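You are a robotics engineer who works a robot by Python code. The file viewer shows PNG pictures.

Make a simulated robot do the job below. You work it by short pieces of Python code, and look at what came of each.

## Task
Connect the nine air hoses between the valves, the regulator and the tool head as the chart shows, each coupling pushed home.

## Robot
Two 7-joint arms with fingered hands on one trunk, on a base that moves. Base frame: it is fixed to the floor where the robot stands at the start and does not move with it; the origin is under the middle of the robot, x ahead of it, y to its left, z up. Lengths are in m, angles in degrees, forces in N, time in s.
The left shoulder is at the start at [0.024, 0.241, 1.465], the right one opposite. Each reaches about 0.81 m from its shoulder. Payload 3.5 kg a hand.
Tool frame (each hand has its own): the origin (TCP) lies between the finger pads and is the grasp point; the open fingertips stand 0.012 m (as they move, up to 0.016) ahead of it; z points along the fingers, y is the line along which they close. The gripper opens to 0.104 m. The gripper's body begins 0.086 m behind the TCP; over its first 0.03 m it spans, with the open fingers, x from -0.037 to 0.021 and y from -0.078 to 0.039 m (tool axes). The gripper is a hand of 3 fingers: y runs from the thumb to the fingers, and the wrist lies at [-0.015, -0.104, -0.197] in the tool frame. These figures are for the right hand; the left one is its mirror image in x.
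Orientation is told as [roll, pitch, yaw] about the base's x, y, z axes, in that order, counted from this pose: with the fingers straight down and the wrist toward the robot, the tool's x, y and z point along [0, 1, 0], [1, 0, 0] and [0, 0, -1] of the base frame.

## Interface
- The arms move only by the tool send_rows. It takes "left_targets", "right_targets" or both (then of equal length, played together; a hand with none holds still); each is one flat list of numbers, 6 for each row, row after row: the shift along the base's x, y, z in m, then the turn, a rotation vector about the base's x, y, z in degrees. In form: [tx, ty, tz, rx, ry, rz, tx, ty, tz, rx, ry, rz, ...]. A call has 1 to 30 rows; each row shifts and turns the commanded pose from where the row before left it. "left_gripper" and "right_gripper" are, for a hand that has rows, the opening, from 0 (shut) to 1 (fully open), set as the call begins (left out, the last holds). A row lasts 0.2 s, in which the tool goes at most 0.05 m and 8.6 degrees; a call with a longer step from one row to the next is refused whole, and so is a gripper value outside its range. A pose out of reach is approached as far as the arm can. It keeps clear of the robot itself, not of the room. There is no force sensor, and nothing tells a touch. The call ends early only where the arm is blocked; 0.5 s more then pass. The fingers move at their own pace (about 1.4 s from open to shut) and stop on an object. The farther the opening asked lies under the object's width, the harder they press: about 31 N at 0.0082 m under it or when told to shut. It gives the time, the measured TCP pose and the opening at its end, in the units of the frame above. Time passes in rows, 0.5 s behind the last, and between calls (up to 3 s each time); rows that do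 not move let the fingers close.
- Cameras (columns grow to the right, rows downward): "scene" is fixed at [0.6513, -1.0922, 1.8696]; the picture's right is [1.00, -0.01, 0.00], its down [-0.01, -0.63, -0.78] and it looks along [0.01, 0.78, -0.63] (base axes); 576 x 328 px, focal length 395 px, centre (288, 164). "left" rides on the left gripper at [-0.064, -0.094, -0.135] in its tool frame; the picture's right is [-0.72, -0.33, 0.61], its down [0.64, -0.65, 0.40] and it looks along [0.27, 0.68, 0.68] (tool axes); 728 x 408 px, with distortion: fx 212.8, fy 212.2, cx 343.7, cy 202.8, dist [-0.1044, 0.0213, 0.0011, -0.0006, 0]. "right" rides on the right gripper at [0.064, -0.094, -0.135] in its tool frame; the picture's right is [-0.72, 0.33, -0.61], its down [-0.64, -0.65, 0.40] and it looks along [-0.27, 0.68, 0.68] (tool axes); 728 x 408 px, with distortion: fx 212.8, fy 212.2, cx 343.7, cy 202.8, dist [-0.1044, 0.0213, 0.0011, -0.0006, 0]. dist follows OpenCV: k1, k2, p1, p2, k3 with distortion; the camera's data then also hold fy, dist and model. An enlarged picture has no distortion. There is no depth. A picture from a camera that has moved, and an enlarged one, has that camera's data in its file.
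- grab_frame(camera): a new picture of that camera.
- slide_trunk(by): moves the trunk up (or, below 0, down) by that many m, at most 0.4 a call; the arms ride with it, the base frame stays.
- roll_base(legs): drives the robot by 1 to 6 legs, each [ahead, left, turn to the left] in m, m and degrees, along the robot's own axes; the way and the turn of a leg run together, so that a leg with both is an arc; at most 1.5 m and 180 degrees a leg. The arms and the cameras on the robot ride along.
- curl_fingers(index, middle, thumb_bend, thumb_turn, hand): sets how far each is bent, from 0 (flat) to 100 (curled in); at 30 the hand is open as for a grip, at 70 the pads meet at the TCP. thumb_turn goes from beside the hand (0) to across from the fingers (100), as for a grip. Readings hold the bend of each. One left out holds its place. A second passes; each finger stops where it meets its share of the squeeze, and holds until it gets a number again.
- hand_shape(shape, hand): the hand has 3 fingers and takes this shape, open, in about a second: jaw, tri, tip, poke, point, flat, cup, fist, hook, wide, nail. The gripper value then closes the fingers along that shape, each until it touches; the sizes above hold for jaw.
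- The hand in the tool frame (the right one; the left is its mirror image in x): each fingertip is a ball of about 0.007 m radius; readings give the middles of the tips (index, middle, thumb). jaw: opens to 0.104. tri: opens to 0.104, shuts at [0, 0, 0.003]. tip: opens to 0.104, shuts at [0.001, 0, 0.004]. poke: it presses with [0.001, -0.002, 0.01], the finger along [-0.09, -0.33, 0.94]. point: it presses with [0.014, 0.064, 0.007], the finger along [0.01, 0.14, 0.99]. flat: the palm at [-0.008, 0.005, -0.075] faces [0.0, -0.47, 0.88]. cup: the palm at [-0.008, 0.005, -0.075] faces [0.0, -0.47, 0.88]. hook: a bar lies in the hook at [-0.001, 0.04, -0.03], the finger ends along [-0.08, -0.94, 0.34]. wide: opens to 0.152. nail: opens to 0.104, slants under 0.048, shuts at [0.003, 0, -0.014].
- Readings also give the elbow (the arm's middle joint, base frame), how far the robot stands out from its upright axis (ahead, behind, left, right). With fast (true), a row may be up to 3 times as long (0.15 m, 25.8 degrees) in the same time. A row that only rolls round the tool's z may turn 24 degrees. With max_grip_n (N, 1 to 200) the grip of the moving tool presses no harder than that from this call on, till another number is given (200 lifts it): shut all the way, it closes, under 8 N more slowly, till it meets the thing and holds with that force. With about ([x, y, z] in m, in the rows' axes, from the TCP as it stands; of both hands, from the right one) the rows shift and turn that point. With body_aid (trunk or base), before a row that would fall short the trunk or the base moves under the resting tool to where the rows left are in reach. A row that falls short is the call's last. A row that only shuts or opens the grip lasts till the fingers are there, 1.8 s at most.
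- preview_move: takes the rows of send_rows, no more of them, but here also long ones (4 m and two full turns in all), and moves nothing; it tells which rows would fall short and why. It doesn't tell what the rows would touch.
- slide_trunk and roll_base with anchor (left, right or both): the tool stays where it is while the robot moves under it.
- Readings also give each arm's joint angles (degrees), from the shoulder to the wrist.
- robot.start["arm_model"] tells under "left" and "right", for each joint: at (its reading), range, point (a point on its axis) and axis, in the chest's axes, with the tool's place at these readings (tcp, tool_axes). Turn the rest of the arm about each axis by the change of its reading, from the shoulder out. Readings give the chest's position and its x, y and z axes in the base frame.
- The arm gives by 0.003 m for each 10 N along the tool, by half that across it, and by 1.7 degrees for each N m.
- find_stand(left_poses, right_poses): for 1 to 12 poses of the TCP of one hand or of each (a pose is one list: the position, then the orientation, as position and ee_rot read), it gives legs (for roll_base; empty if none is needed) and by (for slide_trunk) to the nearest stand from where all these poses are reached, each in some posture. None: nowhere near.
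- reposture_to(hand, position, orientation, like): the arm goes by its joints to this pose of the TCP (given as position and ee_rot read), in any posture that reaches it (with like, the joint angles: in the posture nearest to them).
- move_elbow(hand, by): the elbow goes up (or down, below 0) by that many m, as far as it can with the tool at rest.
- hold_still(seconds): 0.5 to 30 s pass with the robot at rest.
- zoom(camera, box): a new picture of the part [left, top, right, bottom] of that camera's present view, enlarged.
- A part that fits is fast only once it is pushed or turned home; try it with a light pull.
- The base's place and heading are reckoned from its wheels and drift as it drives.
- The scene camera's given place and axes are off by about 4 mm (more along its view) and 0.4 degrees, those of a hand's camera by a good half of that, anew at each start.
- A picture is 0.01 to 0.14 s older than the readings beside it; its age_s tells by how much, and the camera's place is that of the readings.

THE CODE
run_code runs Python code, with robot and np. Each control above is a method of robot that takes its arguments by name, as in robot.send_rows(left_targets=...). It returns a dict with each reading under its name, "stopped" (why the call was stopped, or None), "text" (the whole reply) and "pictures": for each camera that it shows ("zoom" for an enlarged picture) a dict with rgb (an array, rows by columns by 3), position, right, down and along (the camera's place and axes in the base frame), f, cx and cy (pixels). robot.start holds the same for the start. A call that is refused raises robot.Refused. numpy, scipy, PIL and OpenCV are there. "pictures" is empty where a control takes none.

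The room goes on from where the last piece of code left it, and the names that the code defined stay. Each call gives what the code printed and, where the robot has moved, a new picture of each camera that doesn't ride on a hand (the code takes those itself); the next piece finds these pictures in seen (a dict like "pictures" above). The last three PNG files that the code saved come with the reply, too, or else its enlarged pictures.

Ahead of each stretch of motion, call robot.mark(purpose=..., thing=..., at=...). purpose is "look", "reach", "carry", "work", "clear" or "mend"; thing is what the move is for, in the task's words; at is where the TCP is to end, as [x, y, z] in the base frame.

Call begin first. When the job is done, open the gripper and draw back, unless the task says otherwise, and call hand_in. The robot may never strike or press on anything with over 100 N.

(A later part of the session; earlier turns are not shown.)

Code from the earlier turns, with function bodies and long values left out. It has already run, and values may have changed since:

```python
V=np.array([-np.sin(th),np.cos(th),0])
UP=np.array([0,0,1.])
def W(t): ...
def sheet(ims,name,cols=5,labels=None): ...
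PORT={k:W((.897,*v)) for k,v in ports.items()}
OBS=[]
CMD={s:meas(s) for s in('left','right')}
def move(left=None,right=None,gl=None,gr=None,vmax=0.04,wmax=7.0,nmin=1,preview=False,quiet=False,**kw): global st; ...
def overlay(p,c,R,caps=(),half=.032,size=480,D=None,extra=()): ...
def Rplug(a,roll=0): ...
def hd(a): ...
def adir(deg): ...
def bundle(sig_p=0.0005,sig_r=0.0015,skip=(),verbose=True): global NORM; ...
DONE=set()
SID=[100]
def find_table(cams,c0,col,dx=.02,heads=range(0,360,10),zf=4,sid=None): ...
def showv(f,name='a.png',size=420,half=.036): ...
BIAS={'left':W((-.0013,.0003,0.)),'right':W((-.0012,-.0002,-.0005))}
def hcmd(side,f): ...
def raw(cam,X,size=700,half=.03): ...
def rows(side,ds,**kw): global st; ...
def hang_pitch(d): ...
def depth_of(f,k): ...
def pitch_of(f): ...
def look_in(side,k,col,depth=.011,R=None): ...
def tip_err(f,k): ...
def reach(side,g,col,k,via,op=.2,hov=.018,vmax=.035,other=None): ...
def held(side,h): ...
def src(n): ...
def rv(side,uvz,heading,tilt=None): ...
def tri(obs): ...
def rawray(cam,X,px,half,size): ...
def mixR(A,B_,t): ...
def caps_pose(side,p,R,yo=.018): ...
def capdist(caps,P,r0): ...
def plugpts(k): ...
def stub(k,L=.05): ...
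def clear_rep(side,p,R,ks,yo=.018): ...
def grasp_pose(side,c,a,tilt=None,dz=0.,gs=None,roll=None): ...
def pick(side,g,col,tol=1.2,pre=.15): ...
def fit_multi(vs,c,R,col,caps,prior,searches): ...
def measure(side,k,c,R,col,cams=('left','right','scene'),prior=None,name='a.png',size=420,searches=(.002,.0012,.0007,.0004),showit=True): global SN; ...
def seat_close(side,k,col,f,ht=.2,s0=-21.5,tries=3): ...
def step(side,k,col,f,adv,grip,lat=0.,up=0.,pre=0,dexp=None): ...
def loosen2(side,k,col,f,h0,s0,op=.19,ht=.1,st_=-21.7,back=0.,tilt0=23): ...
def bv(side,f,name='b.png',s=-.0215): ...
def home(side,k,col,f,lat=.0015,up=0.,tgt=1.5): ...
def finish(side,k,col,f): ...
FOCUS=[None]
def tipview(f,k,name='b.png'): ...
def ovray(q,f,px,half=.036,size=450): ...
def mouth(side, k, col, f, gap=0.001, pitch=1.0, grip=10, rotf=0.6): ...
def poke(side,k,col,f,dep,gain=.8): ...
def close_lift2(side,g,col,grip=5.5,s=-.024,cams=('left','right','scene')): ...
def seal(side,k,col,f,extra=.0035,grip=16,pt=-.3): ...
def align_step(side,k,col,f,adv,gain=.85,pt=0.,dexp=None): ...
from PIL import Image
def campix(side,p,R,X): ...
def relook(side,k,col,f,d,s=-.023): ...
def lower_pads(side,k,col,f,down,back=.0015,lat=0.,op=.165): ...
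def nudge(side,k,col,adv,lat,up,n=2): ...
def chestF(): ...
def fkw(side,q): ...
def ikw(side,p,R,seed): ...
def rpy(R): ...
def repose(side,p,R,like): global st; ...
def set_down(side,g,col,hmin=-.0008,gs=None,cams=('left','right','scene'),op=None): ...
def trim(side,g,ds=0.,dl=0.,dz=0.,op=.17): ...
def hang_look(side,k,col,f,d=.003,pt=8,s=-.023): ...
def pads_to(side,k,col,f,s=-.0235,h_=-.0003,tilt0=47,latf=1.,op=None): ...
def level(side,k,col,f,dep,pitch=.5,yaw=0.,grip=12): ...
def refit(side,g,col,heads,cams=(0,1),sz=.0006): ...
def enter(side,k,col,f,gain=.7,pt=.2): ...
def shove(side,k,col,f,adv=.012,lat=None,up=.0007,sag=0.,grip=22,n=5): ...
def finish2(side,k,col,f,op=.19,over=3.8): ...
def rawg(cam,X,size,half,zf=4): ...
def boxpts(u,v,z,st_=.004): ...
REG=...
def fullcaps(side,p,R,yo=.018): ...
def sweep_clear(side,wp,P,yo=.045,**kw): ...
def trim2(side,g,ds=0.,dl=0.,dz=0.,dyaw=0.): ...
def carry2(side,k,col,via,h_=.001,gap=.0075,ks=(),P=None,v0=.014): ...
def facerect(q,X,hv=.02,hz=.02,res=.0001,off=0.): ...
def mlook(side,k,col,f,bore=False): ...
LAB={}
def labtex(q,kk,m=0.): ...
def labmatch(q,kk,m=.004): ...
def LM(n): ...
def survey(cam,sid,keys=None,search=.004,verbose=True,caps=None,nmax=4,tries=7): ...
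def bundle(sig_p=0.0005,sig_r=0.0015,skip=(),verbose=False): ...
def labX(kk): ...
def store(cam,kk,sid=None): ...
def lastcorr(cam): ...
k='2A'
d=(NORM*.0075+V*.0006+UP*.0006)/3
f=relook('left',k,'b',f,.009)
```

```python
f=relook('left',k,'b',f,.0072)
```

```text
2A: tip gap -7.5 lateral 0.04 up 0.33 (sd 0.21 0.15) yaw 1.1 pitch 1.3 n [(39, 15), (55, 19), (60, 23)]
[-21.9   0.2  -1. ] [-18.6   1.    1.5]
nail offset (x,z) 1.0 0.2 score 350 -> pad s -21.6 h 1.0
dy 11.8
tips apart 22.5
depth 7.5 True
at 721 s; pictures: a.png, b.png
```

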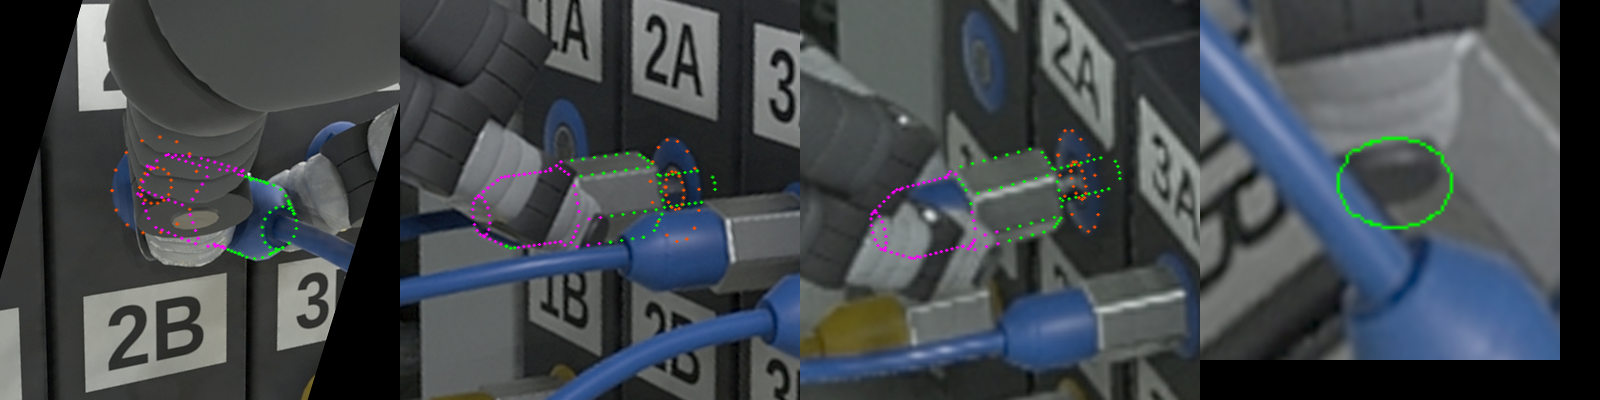

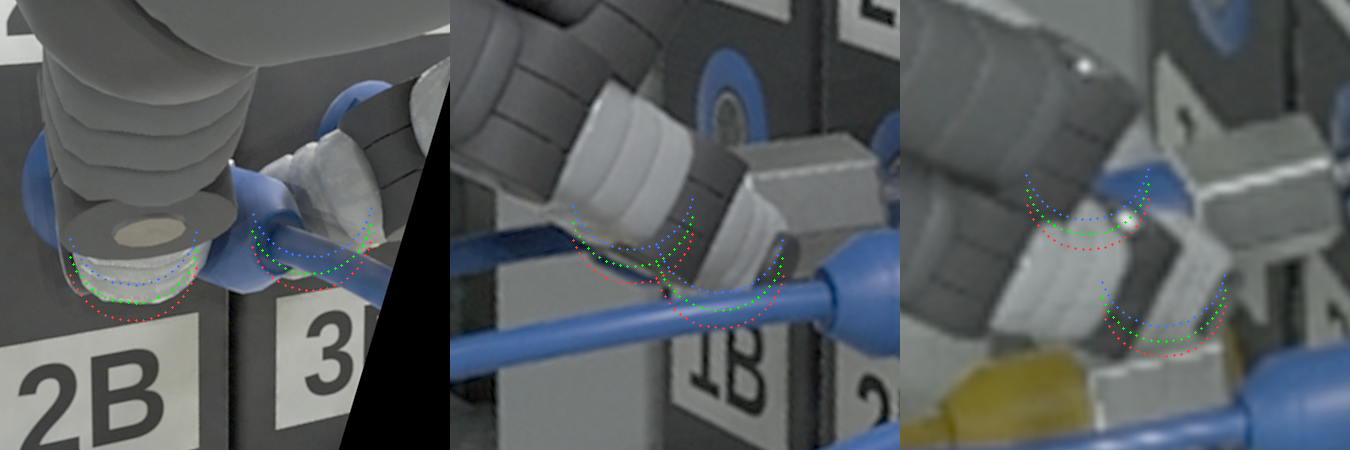

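```python
def drive(side,k,col,adv,lat,up,n=4):
    rows(side,[(NORM*adv+V*lat+UP*up)/n]*n)
    f=look_in(side,k,col,.012); bv(side,f,s=-.022); print('depth %.1f'%(depth_of(f,k)*1000),held(side,None),'cmd+depth %.1f'%(hcmd(side,f)[0]+depth_of(f,k)*1000)); return f
f=drive('left',k,'b',.0098,.0015,.0014)
```

```text
l T [0.8709 0.1604 0.9175] err mm [-9.7 -1.4 -1.6] deg [-0.06  0.47 -0.29] gap 0.0088 idx [-0.8 10.4  4.3] thb [ -3.2 -10.    2.2] elb [0.54 0.4  1.21] q [  64   44 -100   77    9    5   -2]
2A: tip gap -10.3 lateral 0.30 up 0.31 (sd 0.31 0.14) yaw 1.6 pitch 1.5 n [(35, 14), (63, 30), (53, 18)]
[-19.9   0.2   2.2] [-11.5   2.4   2.9]
nail offset (x,z) 0.0 -0.2 score 366 -> pad s -20.4 h 1.6
dy 11.8
tips apart 20.6
depth 10.3 True cmd+depth -1.2
at 723 s; pictures: scene, a.png, b.png
```

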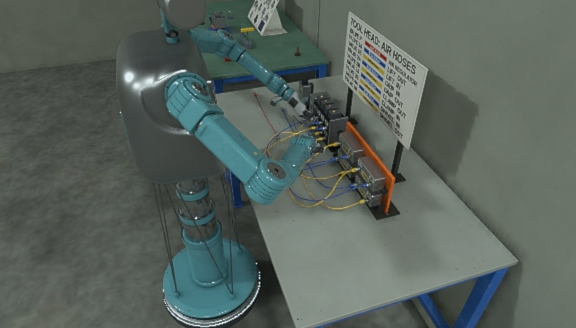

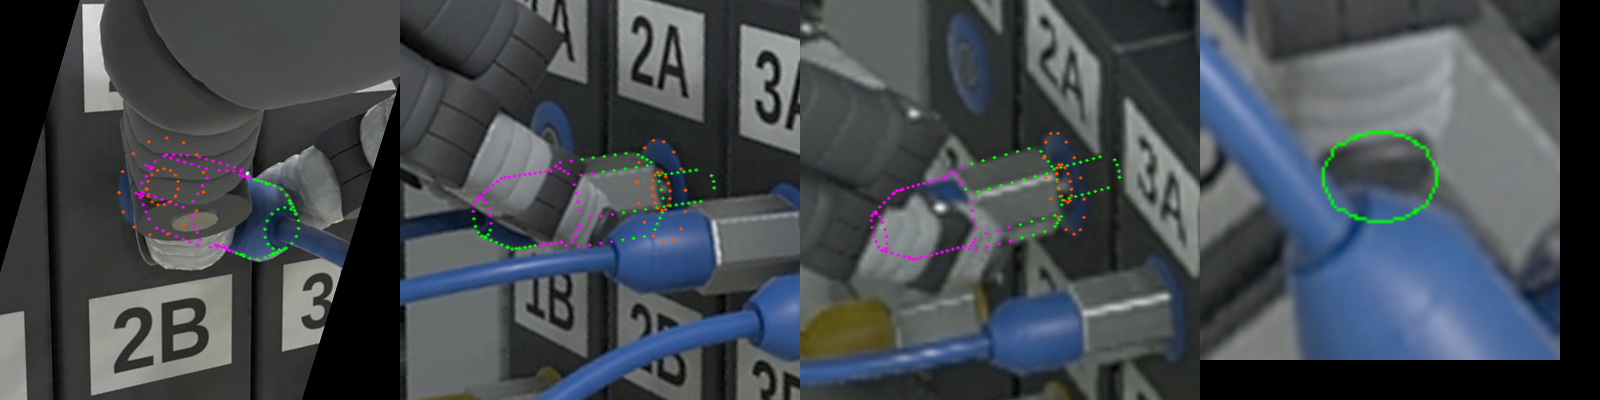

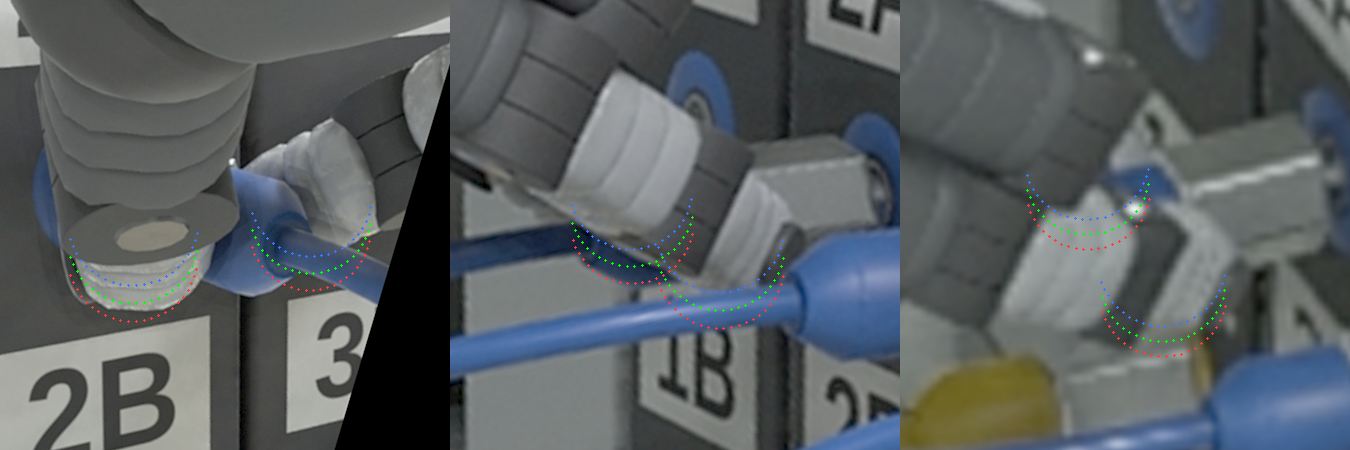

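```python
f=nudge('left',k,'b',.0026,.0006,.0006)
```

```text
l T [0.8741 0.162  0.9185] err mm [-9.1 -0.5 -1.2] deg [-0.06  0.47 -0.29] gap 0.0087 idx [-0.8 10.4  4.3] thb [ -2.8 -11.2   1.6] elb [0.54 0.4  1.21] q [  65   43 -100   77    9    6   -2]
2A: tip gap -13.8 lateral 0.67 up 0.27 (sd 0.31 0.13) yaw 1.2 pitch 0.1 n [(40, 18), (64, 30), (54, 20)]
[-19.4   0.8   2.7] [-12.5   2.4   2.9]
nail offset (x,z) 1.0 0.6 score 228 -> pad s -19.3 h 2.1
dy 11.8
tips apart 21.9
depth 13.8 True cmd+depth 1.3
at 723 s; pictures: scene, a.png, b.png
```

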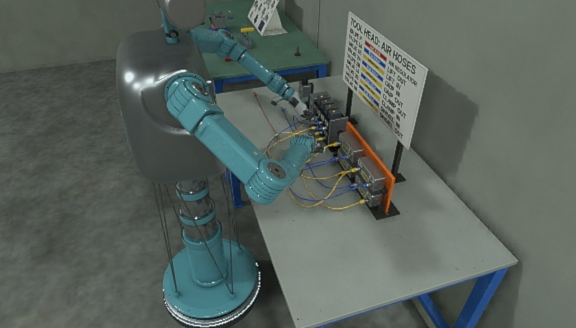

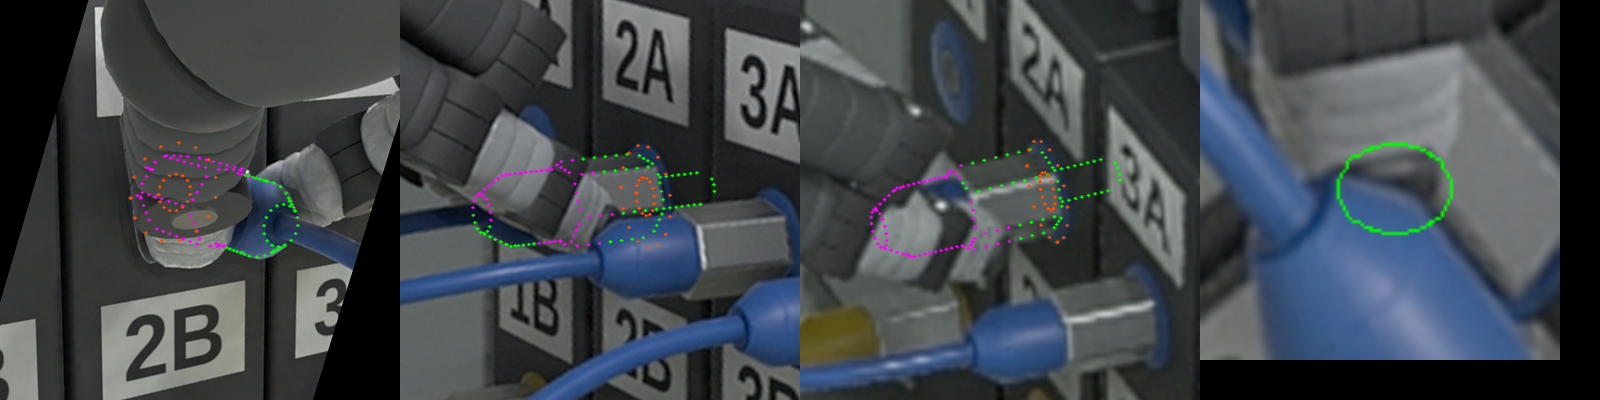

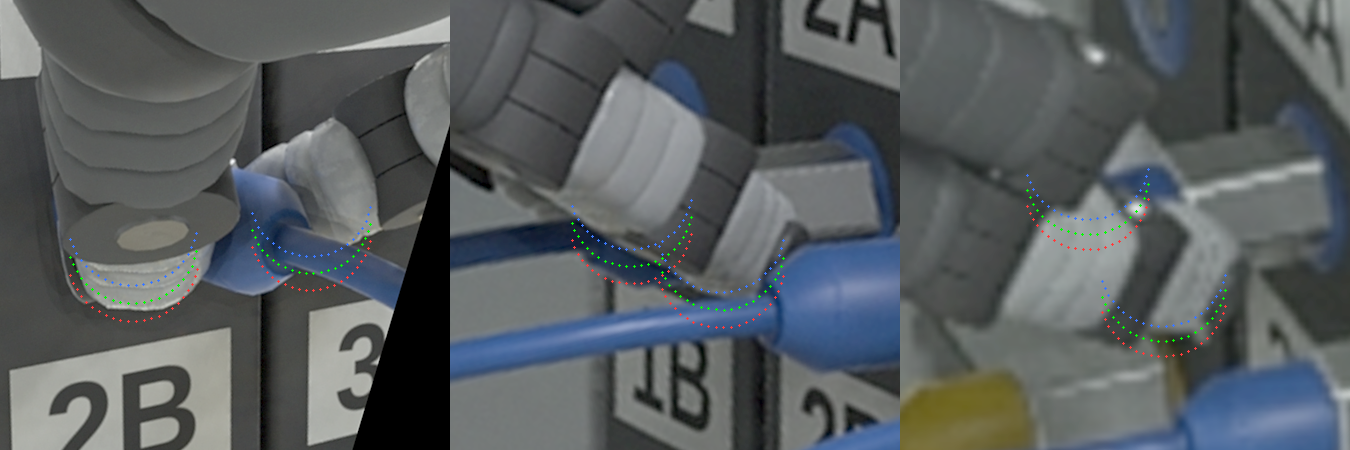

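```python
f,w=finish2('left',k,'b',f,over=4.5); print(DONE,w is not None)
XR=W((.76,.30,.86))
sheet([rawg(c_,XR,780,.17,z_) for c_,z_ in(('scene',3.5),('right',2.5))],'c.png',2)
```

```text
back 11.4 dz -0.1
l T [0.8697 0.1619 0.916 ] err mm [-2.1  1.3 -3.6] deg [0.13 0.16 0.11] gap 0.0089 idx [-1.9  9.7  4.6] thb [  3.3 -10.7   2.2] elb [0.54 0.4  1.2 ] q [ 63  44 -98  78   9   4  -3]
2A: tip gap -13.2 lateral -0.07 up -0.63 (sd 0.26 0.18) yaw -0.1 pitch -5.1 n [(46, 20), (66, 22), (71, 36)]
[-23.1   1.5  -3.3] [-23.5   0.6   0.3]
nail offset (x,z) -0.2 0.0 score 278 -> pad s -23.7 h -3.5
after pull 13.2
dy 11.8
{'CLAMP_IN', 'CLAMP_OUT', '2A', '3B', '4B', 'LIFT_OUT', 'GRIP_OUT', '1B', 'LIFT_IN', '3A', 'SWIVEL_IN', 'GRIP_IN', '2B', 'SWIVEL_OUT', '4A'} True
at 726 s; pictures: scene, a.png, b.png, c.png
```

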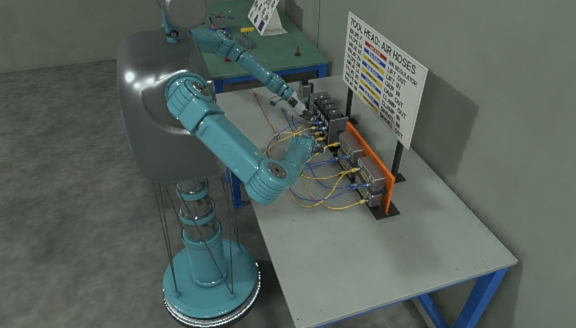

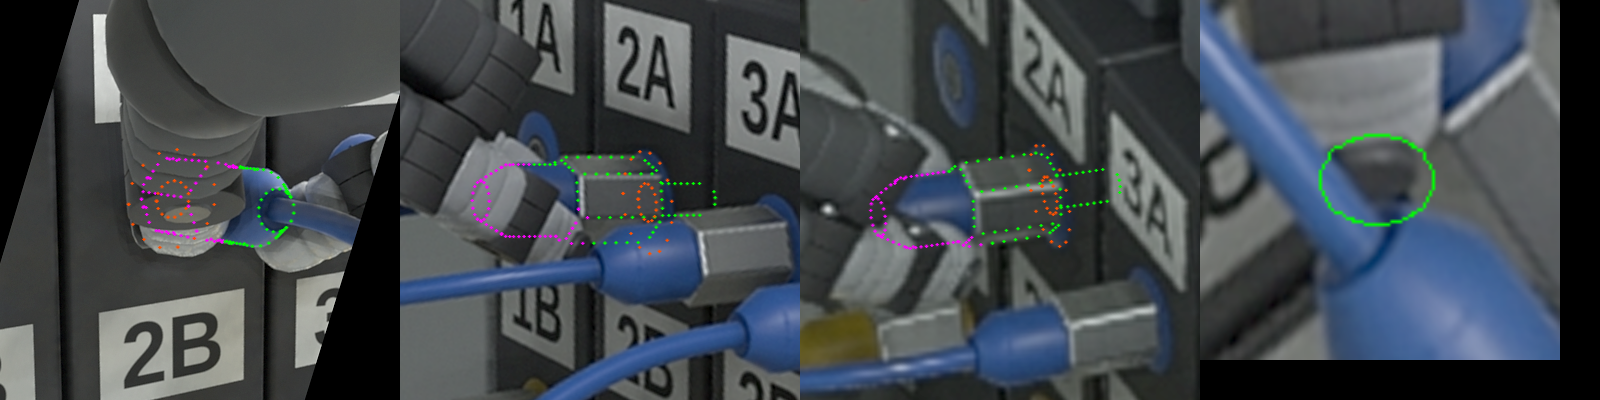

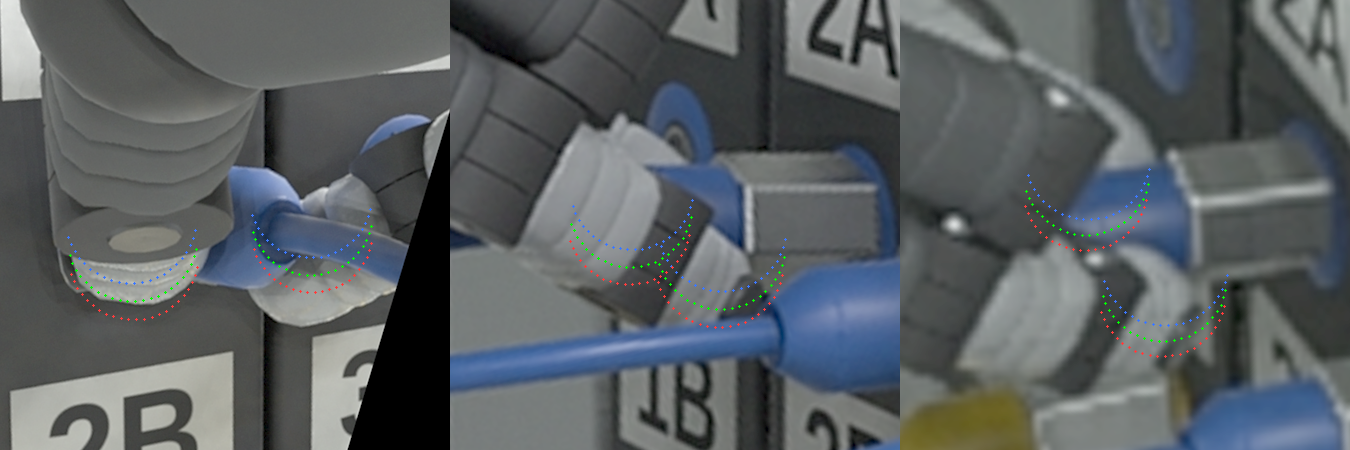

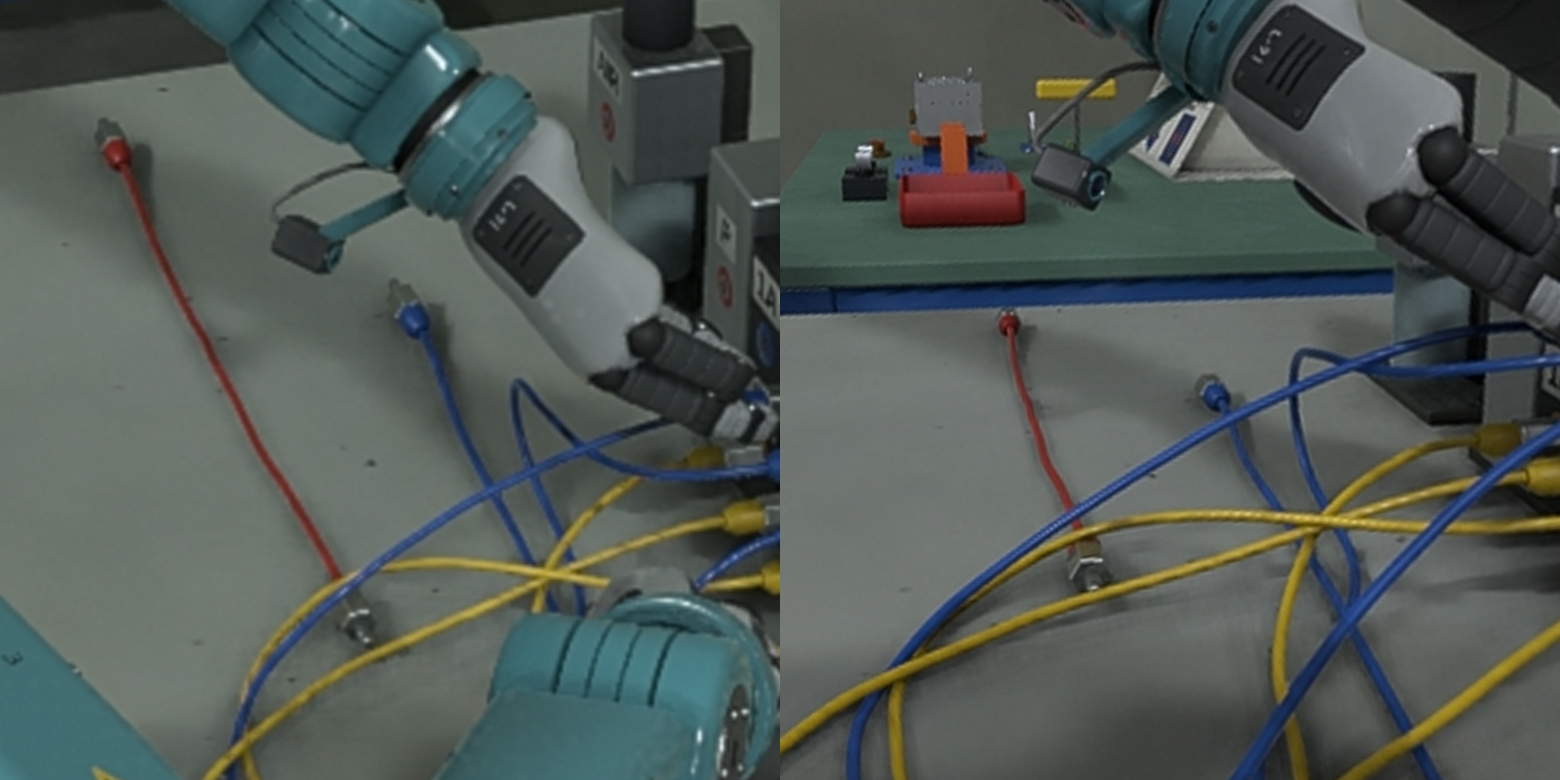

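```python
k='1A'; FOCUS[0]=k; TILT=52; YAWOFF=0
g=find_table(['scene','right'],W((.80,.40,.8265)),'b',dx=.02,heads=range(60,110,10),zf=6)
pc,Rc=CMD['left']
via=[(pc+UP*.02-NORM*.012+V*.002,Rc),rv('left',(.815,.19,.98),6,52),rv('left',(.78,.33,.975),42,52),rv('left',(.79,.40,.91),80,52)]
pg,Rg=grasp_pose('left',g['c'],g['R'][:,0]); pg=pg-BIAS['left']
wp=via+[(pg+UP*.036,Rg),(pg+UP*.022,Rg)]
print(sweep_clear('left',wp,REG,.018))
r=move(left=wp,vmax=.03,preview=True)
if 'fall short' not in r['text']:
    g0=g; g=reach('left',g0,'b',k,via,op=.19,hov=.022,vmax=.03)
    hs=refit('left',g,'b',(hd(g['R'][:,0])-4,hd(g['R'][:,0])))
    sheet([overlay(q,x['c'],x['R'],x['caps'],size=400,half=.03) for x in hs[:2] for q in x['vs']],'b.png',4)
    sidg='m%d'%SID[0]
    sheet([np.clip(255*(raw(c_,PORT[kk]-NORM*.008,size=400,half=.016)/255.)**.7,0,255).astype(np.uint8) for c_ in('scene','right') for kk in('2A','3A')],'c.png',4)
```

```text
coarse 18.4 c [0.8058 0.4242 0.8275] head 83.9 pitch -2.3 roll -1.3 n [(108, 33), (102, 40)] sd [0.15 0.51 0.24]
(49.3, 8, array([0.806, 0.397, 0.867]))
16 rows; every row is in reach
left fingertips at the last pose, as now bent (base frame): [[0.665, 0.624, 0.85], [0.653, 0.581, 0.893], [0.633, 0.618, 0.852]]
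l T [0.8044 0.3993 0.8549] err mm [-1.3  2.5  1.2] deg [ 0.02  0.2  -0.03] gap 0.0199 idx [-0.1 16.9  4. ] thb [  1.1 -18.8   3. ] elb [0.47 0.38 1.12] q [ 33  40 -63  76 -18 -65  42]
c [0.8043 0.4272 0.8257] head 90.5 pitch 0.1 roll -0.4 n [(107, 75), (99, 22), (116, 27)] sd [0.16 0.15 0.1 ] [array([-25.9, -16.9,  27.6]), array([-21.9,  18.6,  28.6])]
[-26.8   1.3  25.4] [-24.3   0.8  27.1]
86.48811507852172 c [0.8039 0.4276 0.8258] head 92.4 pitch 1.1 roll -0.3 n [(107, 70), (99, 28)] sd [0.13 0.19 0.09] [-24.2   1.2  27.3]
90.48811507852172 c [0.8044 0.427  0.8256] head 90.0 pitch 0.1 roll -0.6 n [(106, 78), (102, 25)] sd [0.13 0.18 0.09] [-24.1   0.7  27.1]
at 729 s; pictures: scene, a.png, b.png, c.png
```

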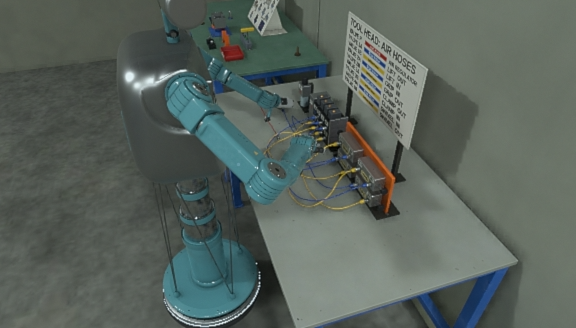

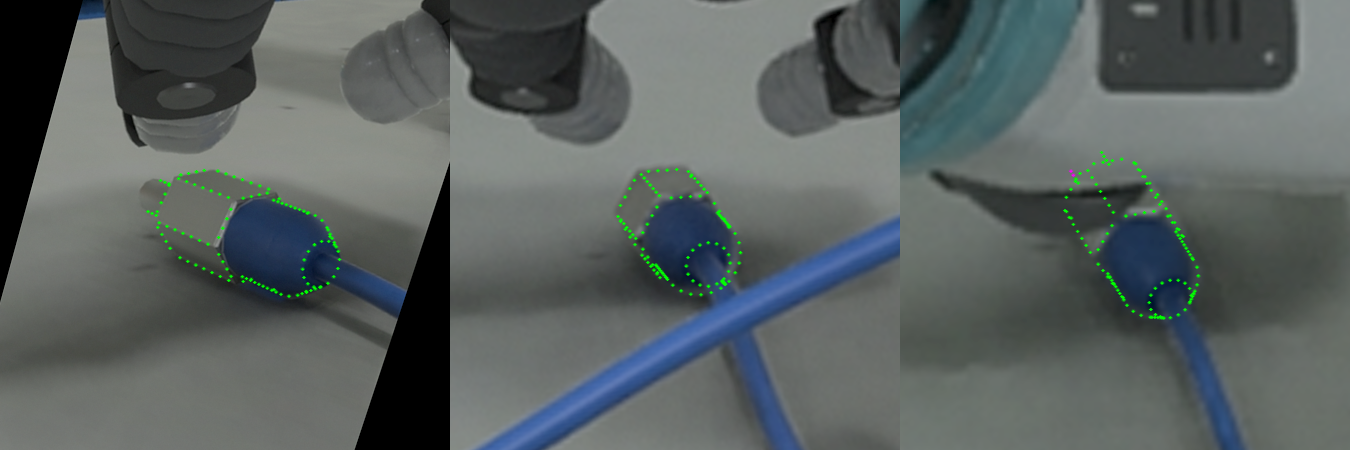

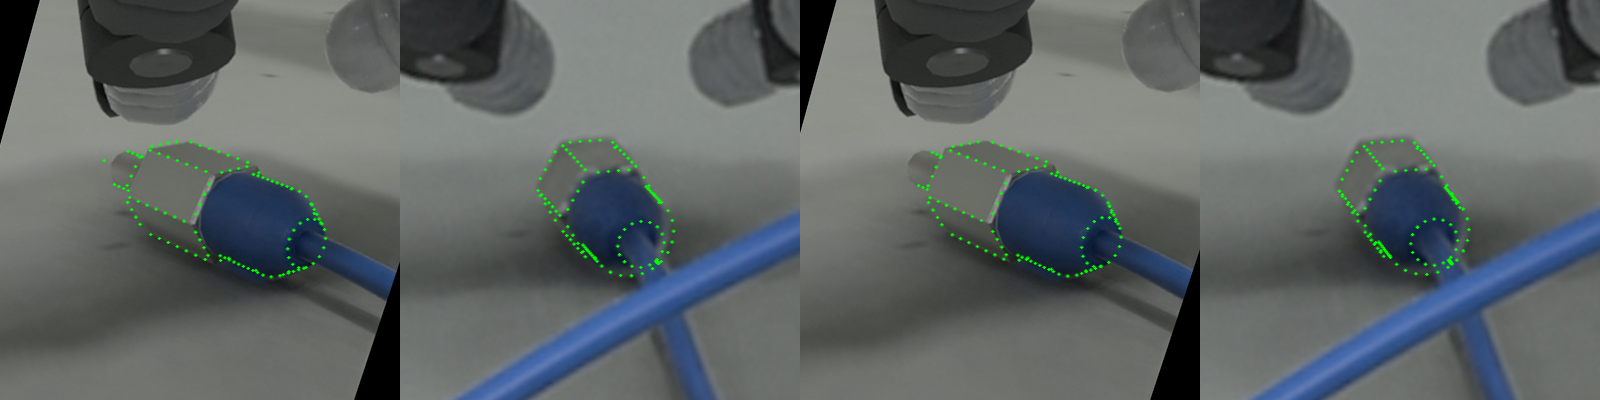

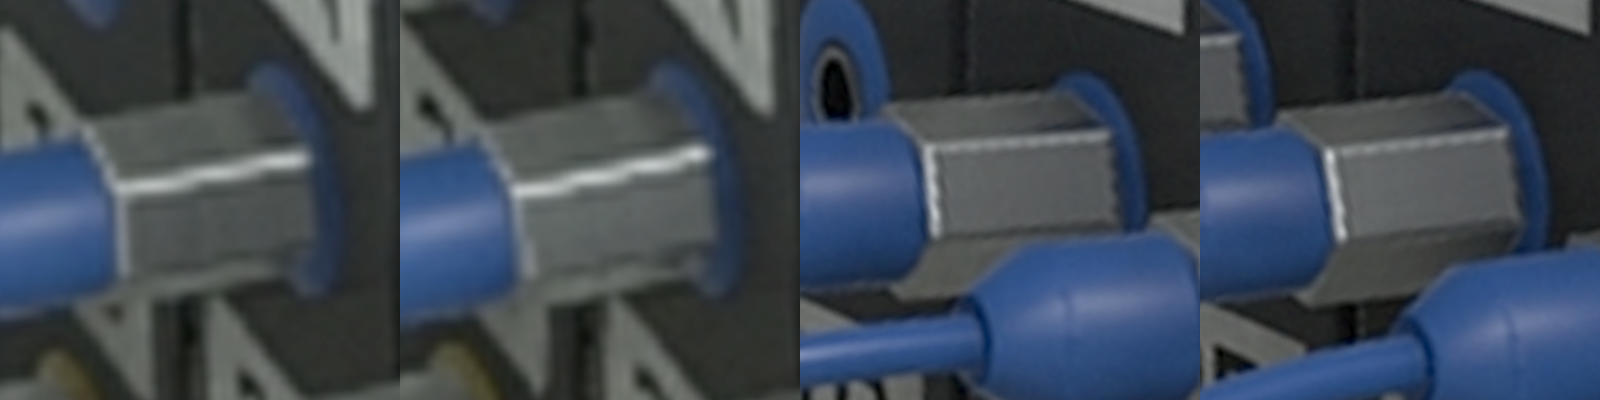

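```python
g0=hs[1]; mid=g0['c']-g0['R'][:,0]*.023; g0['R']=Rplug(adir(89)); g0['c']=mid+g0['R'][:,0]*.023; g0['c'][2]=.8265
g=set_down('left',g0,'b',hmin=.0008,cams=('left','right'))
showv(g,'a.png',size=450); bv('left',g,s=-.024)
```

```text
shift [  0.6   0.5 -25.2]
l T [0.8027 0.3987 0.8287] err mm [-3.9  1.3  0.1] deg [ 0.   0.2 -0.1] gap 0.0199 idx [-0.1 16.9  4. ] thb [  1.1 -18.8   3. ] elb [0.48 0.35 1.1 ] q [ 34  33 -63  65 -20 -65  45]
c [0.8051 0.4292 0.8256] head 89.5 pitch -0.7 roll -1.4 n [(67, 37), (106, 34)] sd [0.14 0.17 0.14] [array([-26.8, -14.8,   0. ]), array([-26.5,  20.9,   1.1])]
open [-28.3   1.   -0.1] [-27.    2.9  -0.4]
dy 17.7
at 731 s; pictures: scene, a.png, b.png
```

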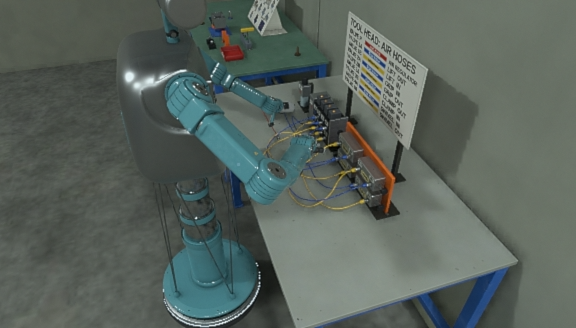

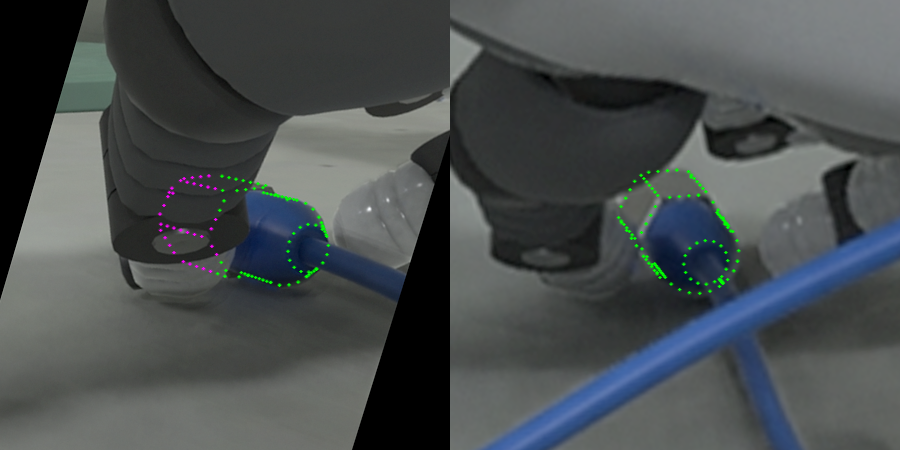

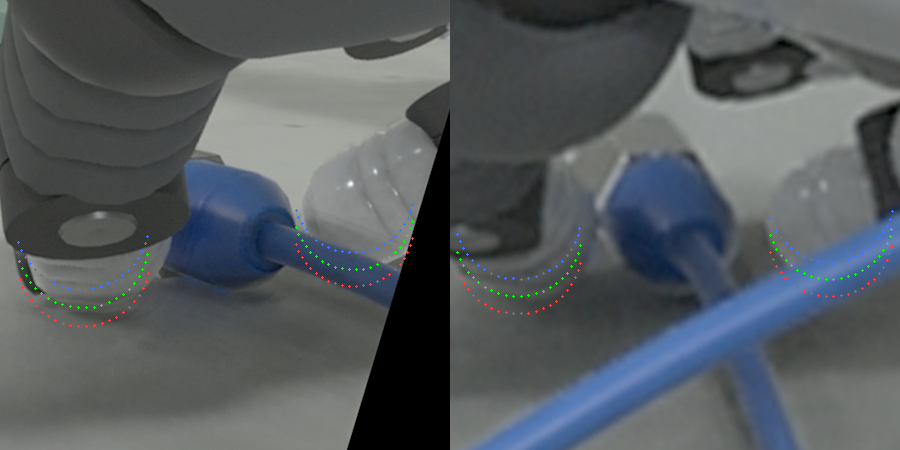

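```python
gm=dict(c=(g['c']+g0['c'])/2,R=g0['R'])
h=close_lift2('left',gm,'b',cams=('left','right'))
```

```text
l T [0.8026 0.3983 0.8292] err mm [-4.   0.9  0.6] deg [ 0.2 -0.  -0.1] gap 0.0081 idx [ 0.  12.   3.8] thb [  0.7 -11.    2.2] elb [0.48 0.35 1.11] q [ 34  33 -63  66 -20 -65  45]
l T [0.8048 0.3979 0.8422] err mm [-1.8  0.6 -0.4] deg [ 0.1  0.2 -0.1] gap 0.0059 idx [-1.3 11.7  5. ] thb [  0.  -12.    3.1] elb [0.48 0.36 1.11] q [ 34  35 -62  69 -19 -67  43]
c [0.8017 0.4287 0.8389] head 100.2 pitch 3.4 roll 15.5 n [(36, 25), (55, 19)] sd [0.55 0.42 0.46] [array([-29.7,  -9.7,   1. ]), array([-25.6,  13.8,   2.7])]
tips apart 23.8
c [0.8008 0.4285 0.8386] head 102.0 pitch 2.6 roll 41.4 n [(35, 21), (61, 32)] sd [0.47 0.42 0.41] [-27.6   2.8   2.5] [-27.5   2.6   2.1] True
dy 11.8
at 733 s; pictures: scene, a.png, b.png
```

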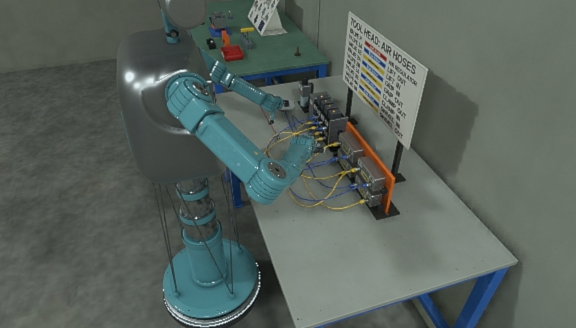

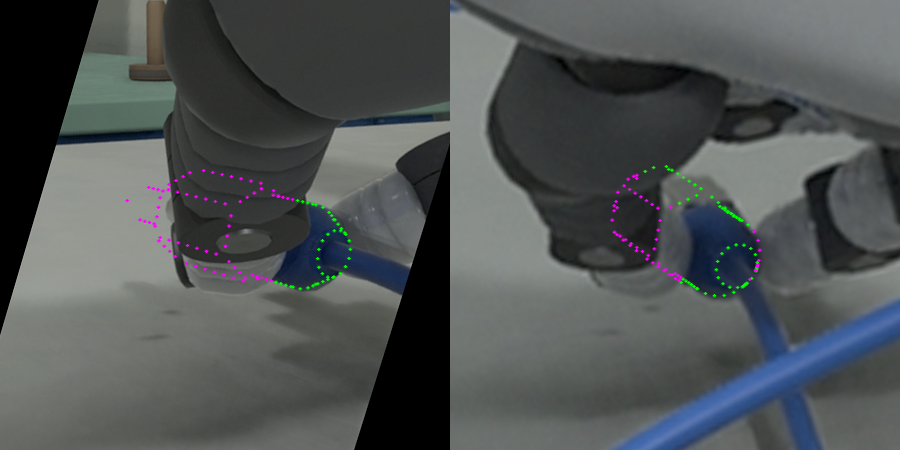

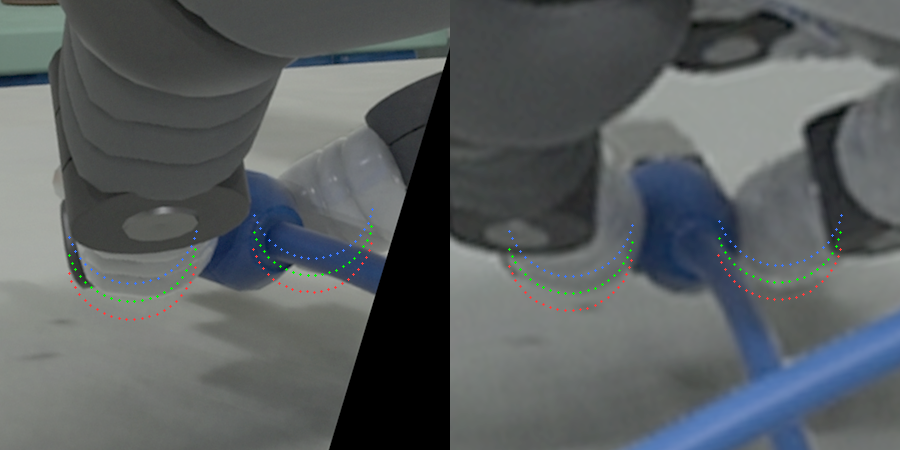

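```python
via=[rv('left',(.795,.392,.885),81),rv('left',(.765,.335,.945),50),rv('left',(.76,.245,.965),14),rv('left',(.80,.21,.94),0)]
f=carry2('left',k,'b',via,gap=.0095,ks=('2A','1B','2B'),P=REG,v0=.012)
```

```text
2A plug ((66.0), 3) hose ((40.8), 3) 1B plug ((88.9), 3) hose ((76.8), 3) 2B plug ((95.0), 3) hose ((84.0), 3) face 88
2A plug ((30.1), 3) hose ((16.9), 4) 1B plug ((51.6), 0) hose ((50.2), 0) 2B plug ((58.0), 3) hose ((57.4), 3) face 51
2A plug ((22.6), 3) hose ((14.7), 4) 1B plug ((44.9), 0) hose ((47.1), 0) 2B plug ((52.0), 3) hose ((54.7), 3) face 39
sweep (49.2, 8, array([0.805, 0.397, 0.849]))
30 rows; every row is in reach
left fingertips at the last pose, as now bent (base frame): [[0.754, 0.437, 0.913], [0.711, 0.44, 0.957], [0.746, 0.46, 0.915]]
0.012 4.2
l T [0.8466 0.2057 0.9171] err mm [-2.   0.6 -0.4] deg [-0.   -0.2   0.13] gap 0.0059 idx [-1.3 11.7  5. ] thb [  0.  -12.    3.1] elb [0.5  0.43 1.2 ] q [ 55  52 -89  83 -10   6  10]
1A: tip gap 7.0 lateral -0.40 up 0.31 (sd 0.32 0.13) yaw -0.3 pitch 1.4 n [(32, 14), (69, 38), (73, 53)]
[-26.6  -0.3   1.2] [-26.5   0.2   1.7]
nail offset (x,z) 1.4 0.4 score 440 -> pad s -25.2 h 2.1
tips apart 23.8
True
dy 11.8
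at 740 s; pictures: scene, a.png, b.png
```

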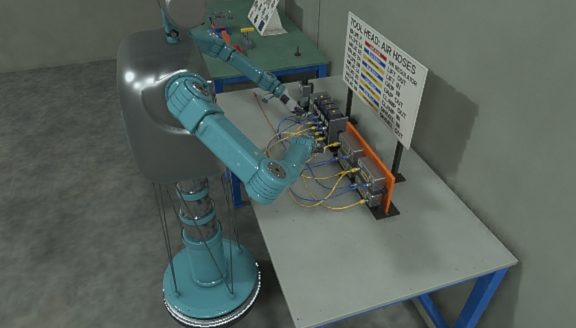

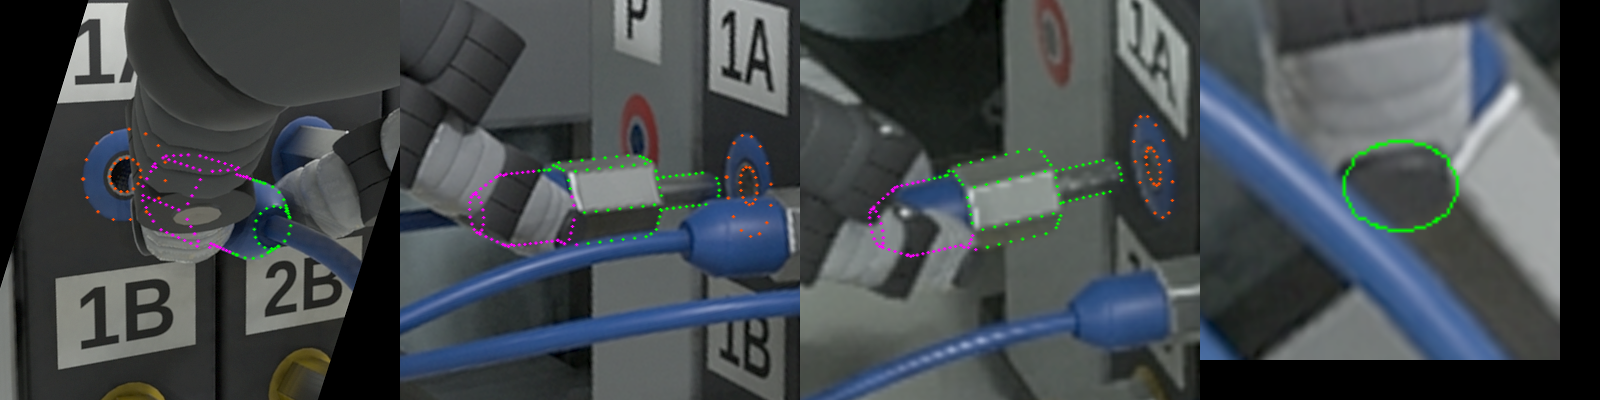

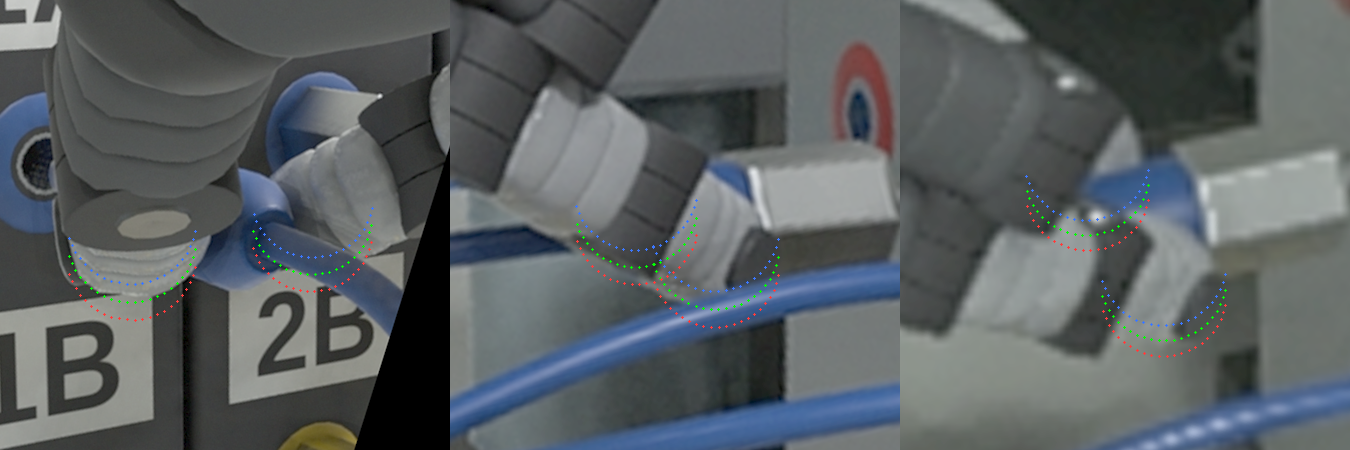

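```python
print([(o[1],o[4]) for o in OBS if o[0]=='m%d'%SID[0]])
store('right','1A'); store('right','P')
Image.fromarray(np.hstack([np.clip(LAB[x]*1.5,0,255).astype(np.uint8) for x in LAB])).save('c.png')
f=mouth('left',k,'b',f,gap=.001,pitch=0.2,grip=9); print(held('left',None))
```

```text
[('left', 'P'), ('right', 'lab_2A'), ('right', 'lab_3A'), ('right', 'lab_4A')]
l T [0.8531 0.2078 0.9171] err mm [-1.6  2.5 -1. ] deg [-0.2  -0.28 -0.05] gap 0.0076 idx [-1.3 11.9  3.9] thb [  0.  -12.    3.1] elb [0.51 0.43 1.21] q [ 58  51 -92  81  -9   7  11]
1A: tip gap 0.8 lateral 0.06 up 0.36 (sd 0.37 0.15) yaw -0.9 pitch 1.2 n [(37, 13), (70, 30), (73, 46)]
[-26.1   1.5   1.6] [-26.6  -0.4   2. ]
nail offset (x,z) 2.2 1.0 score 431 -> pad s -23.7 h 2.1
dy 12.0
tips apart 23.9
True
at 741 s; pictures: scene, c.png, a.png, b.png
```

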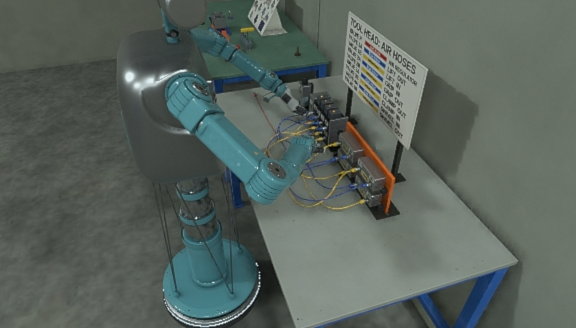

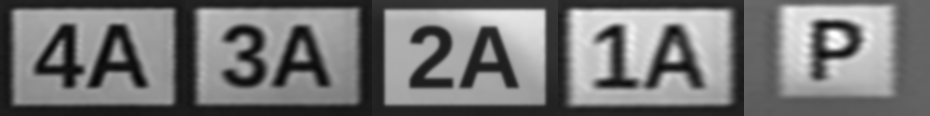

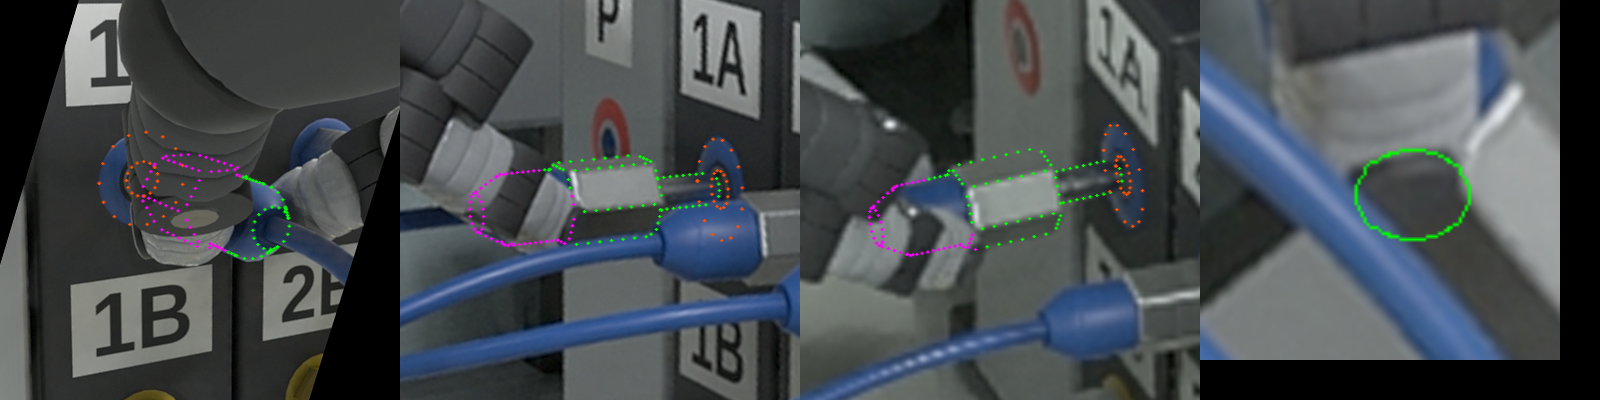

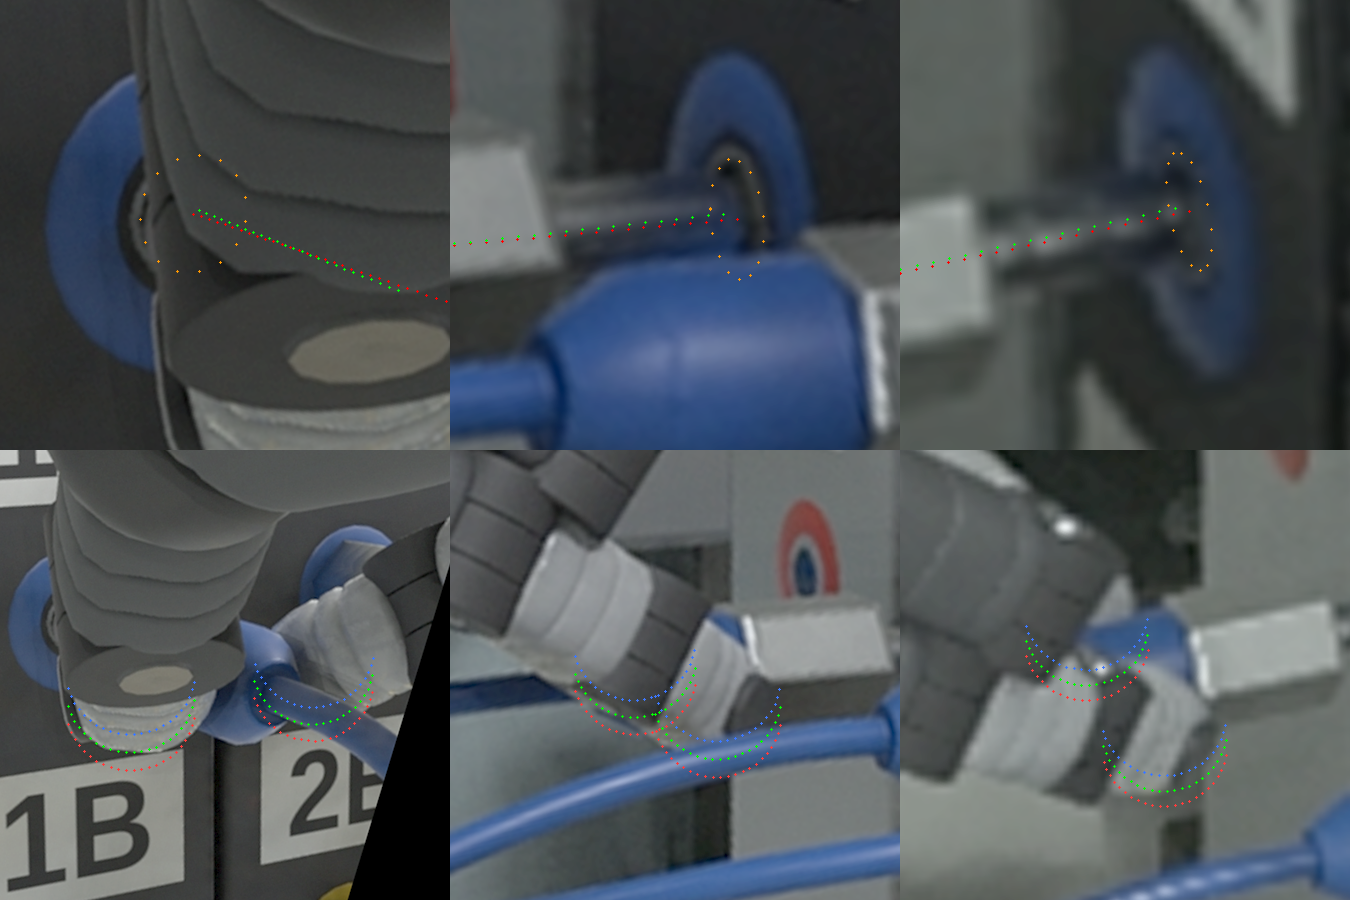

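```python
rows('left',[NORM*.0025])
f=mlook('left',k,'b',dict(c=f['c']+NORM*.0025,R=f['R']))
e=tip_err(f,k); y_=((hd(f['R'][:,0])-hd(NORM)+180)%360-180)
if e[0]<-1.0 and np.hypot(e[1],e[2])<1. and abs(pitch_of(f))<2.2 and abs(y_)<2.5:
    up=np.radians(pitch_of(f))*.034*.6+.0004; d=(NORM*.005+V*.0004+UP*up)/2
    rows('left',[np.zeros(3),d,d],left_gripper=0.,max_grip_n=17)
    f=relook('left',k,'b',f,.0052)
```

```text
l T [0.856  0.2067 0.9182] err mm [-1.2  1.4  0.1] deg [-0.2  -0.28 -0.15] gap 0.0076 idx [-1.3 11.9  3.9] thb [  0.  -12.    3.1] elb [0.51 0.42 1.21] q [ 58  50 -92  80  -9   8  11]
1A: tip gap -1.3 lateral -0.34 up 0.42 (sd 0.35 0.15) yaw -0.2 pitch 1.8 n [(41, 14), (71, 34), (71, 43)]
[-25.8   0.    2.6] [-26.3   0.5   2.4]
nail offset (x,z) 0.8 1.0 score 424 -> pad s -24.1 h 2.5
dy 12.0
l T [0.8587 0.2063 0.9176] err mm [-3.5  0.6 -1.5] deg [-0.1  -0.08 -0.15] gap 0.007 idx [-1.3 11.9  3.9] thb [  0.3 -11.1   2.8] elb [0.51 0.42 1.21] q [ 59  50 -93  79  -9   8  12]
1A: tip gap -3.8 lateral 0.02 up 0.35 (sd 0.19 0.11) yaw 0.8 pitch 0.1 n [(36, 12), (67, 28), (71, 30)]
[-25.2   1.    1.2] [-23.8   1.2   2.3]
nail offset (x,z) 1.6 0.0 score 422 -> pad s -24.5 h 2.0
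dy 11.8
tips apart 23.1
depth 3.8 True
at 742 s; pictures: scene, a.png, b.png
```

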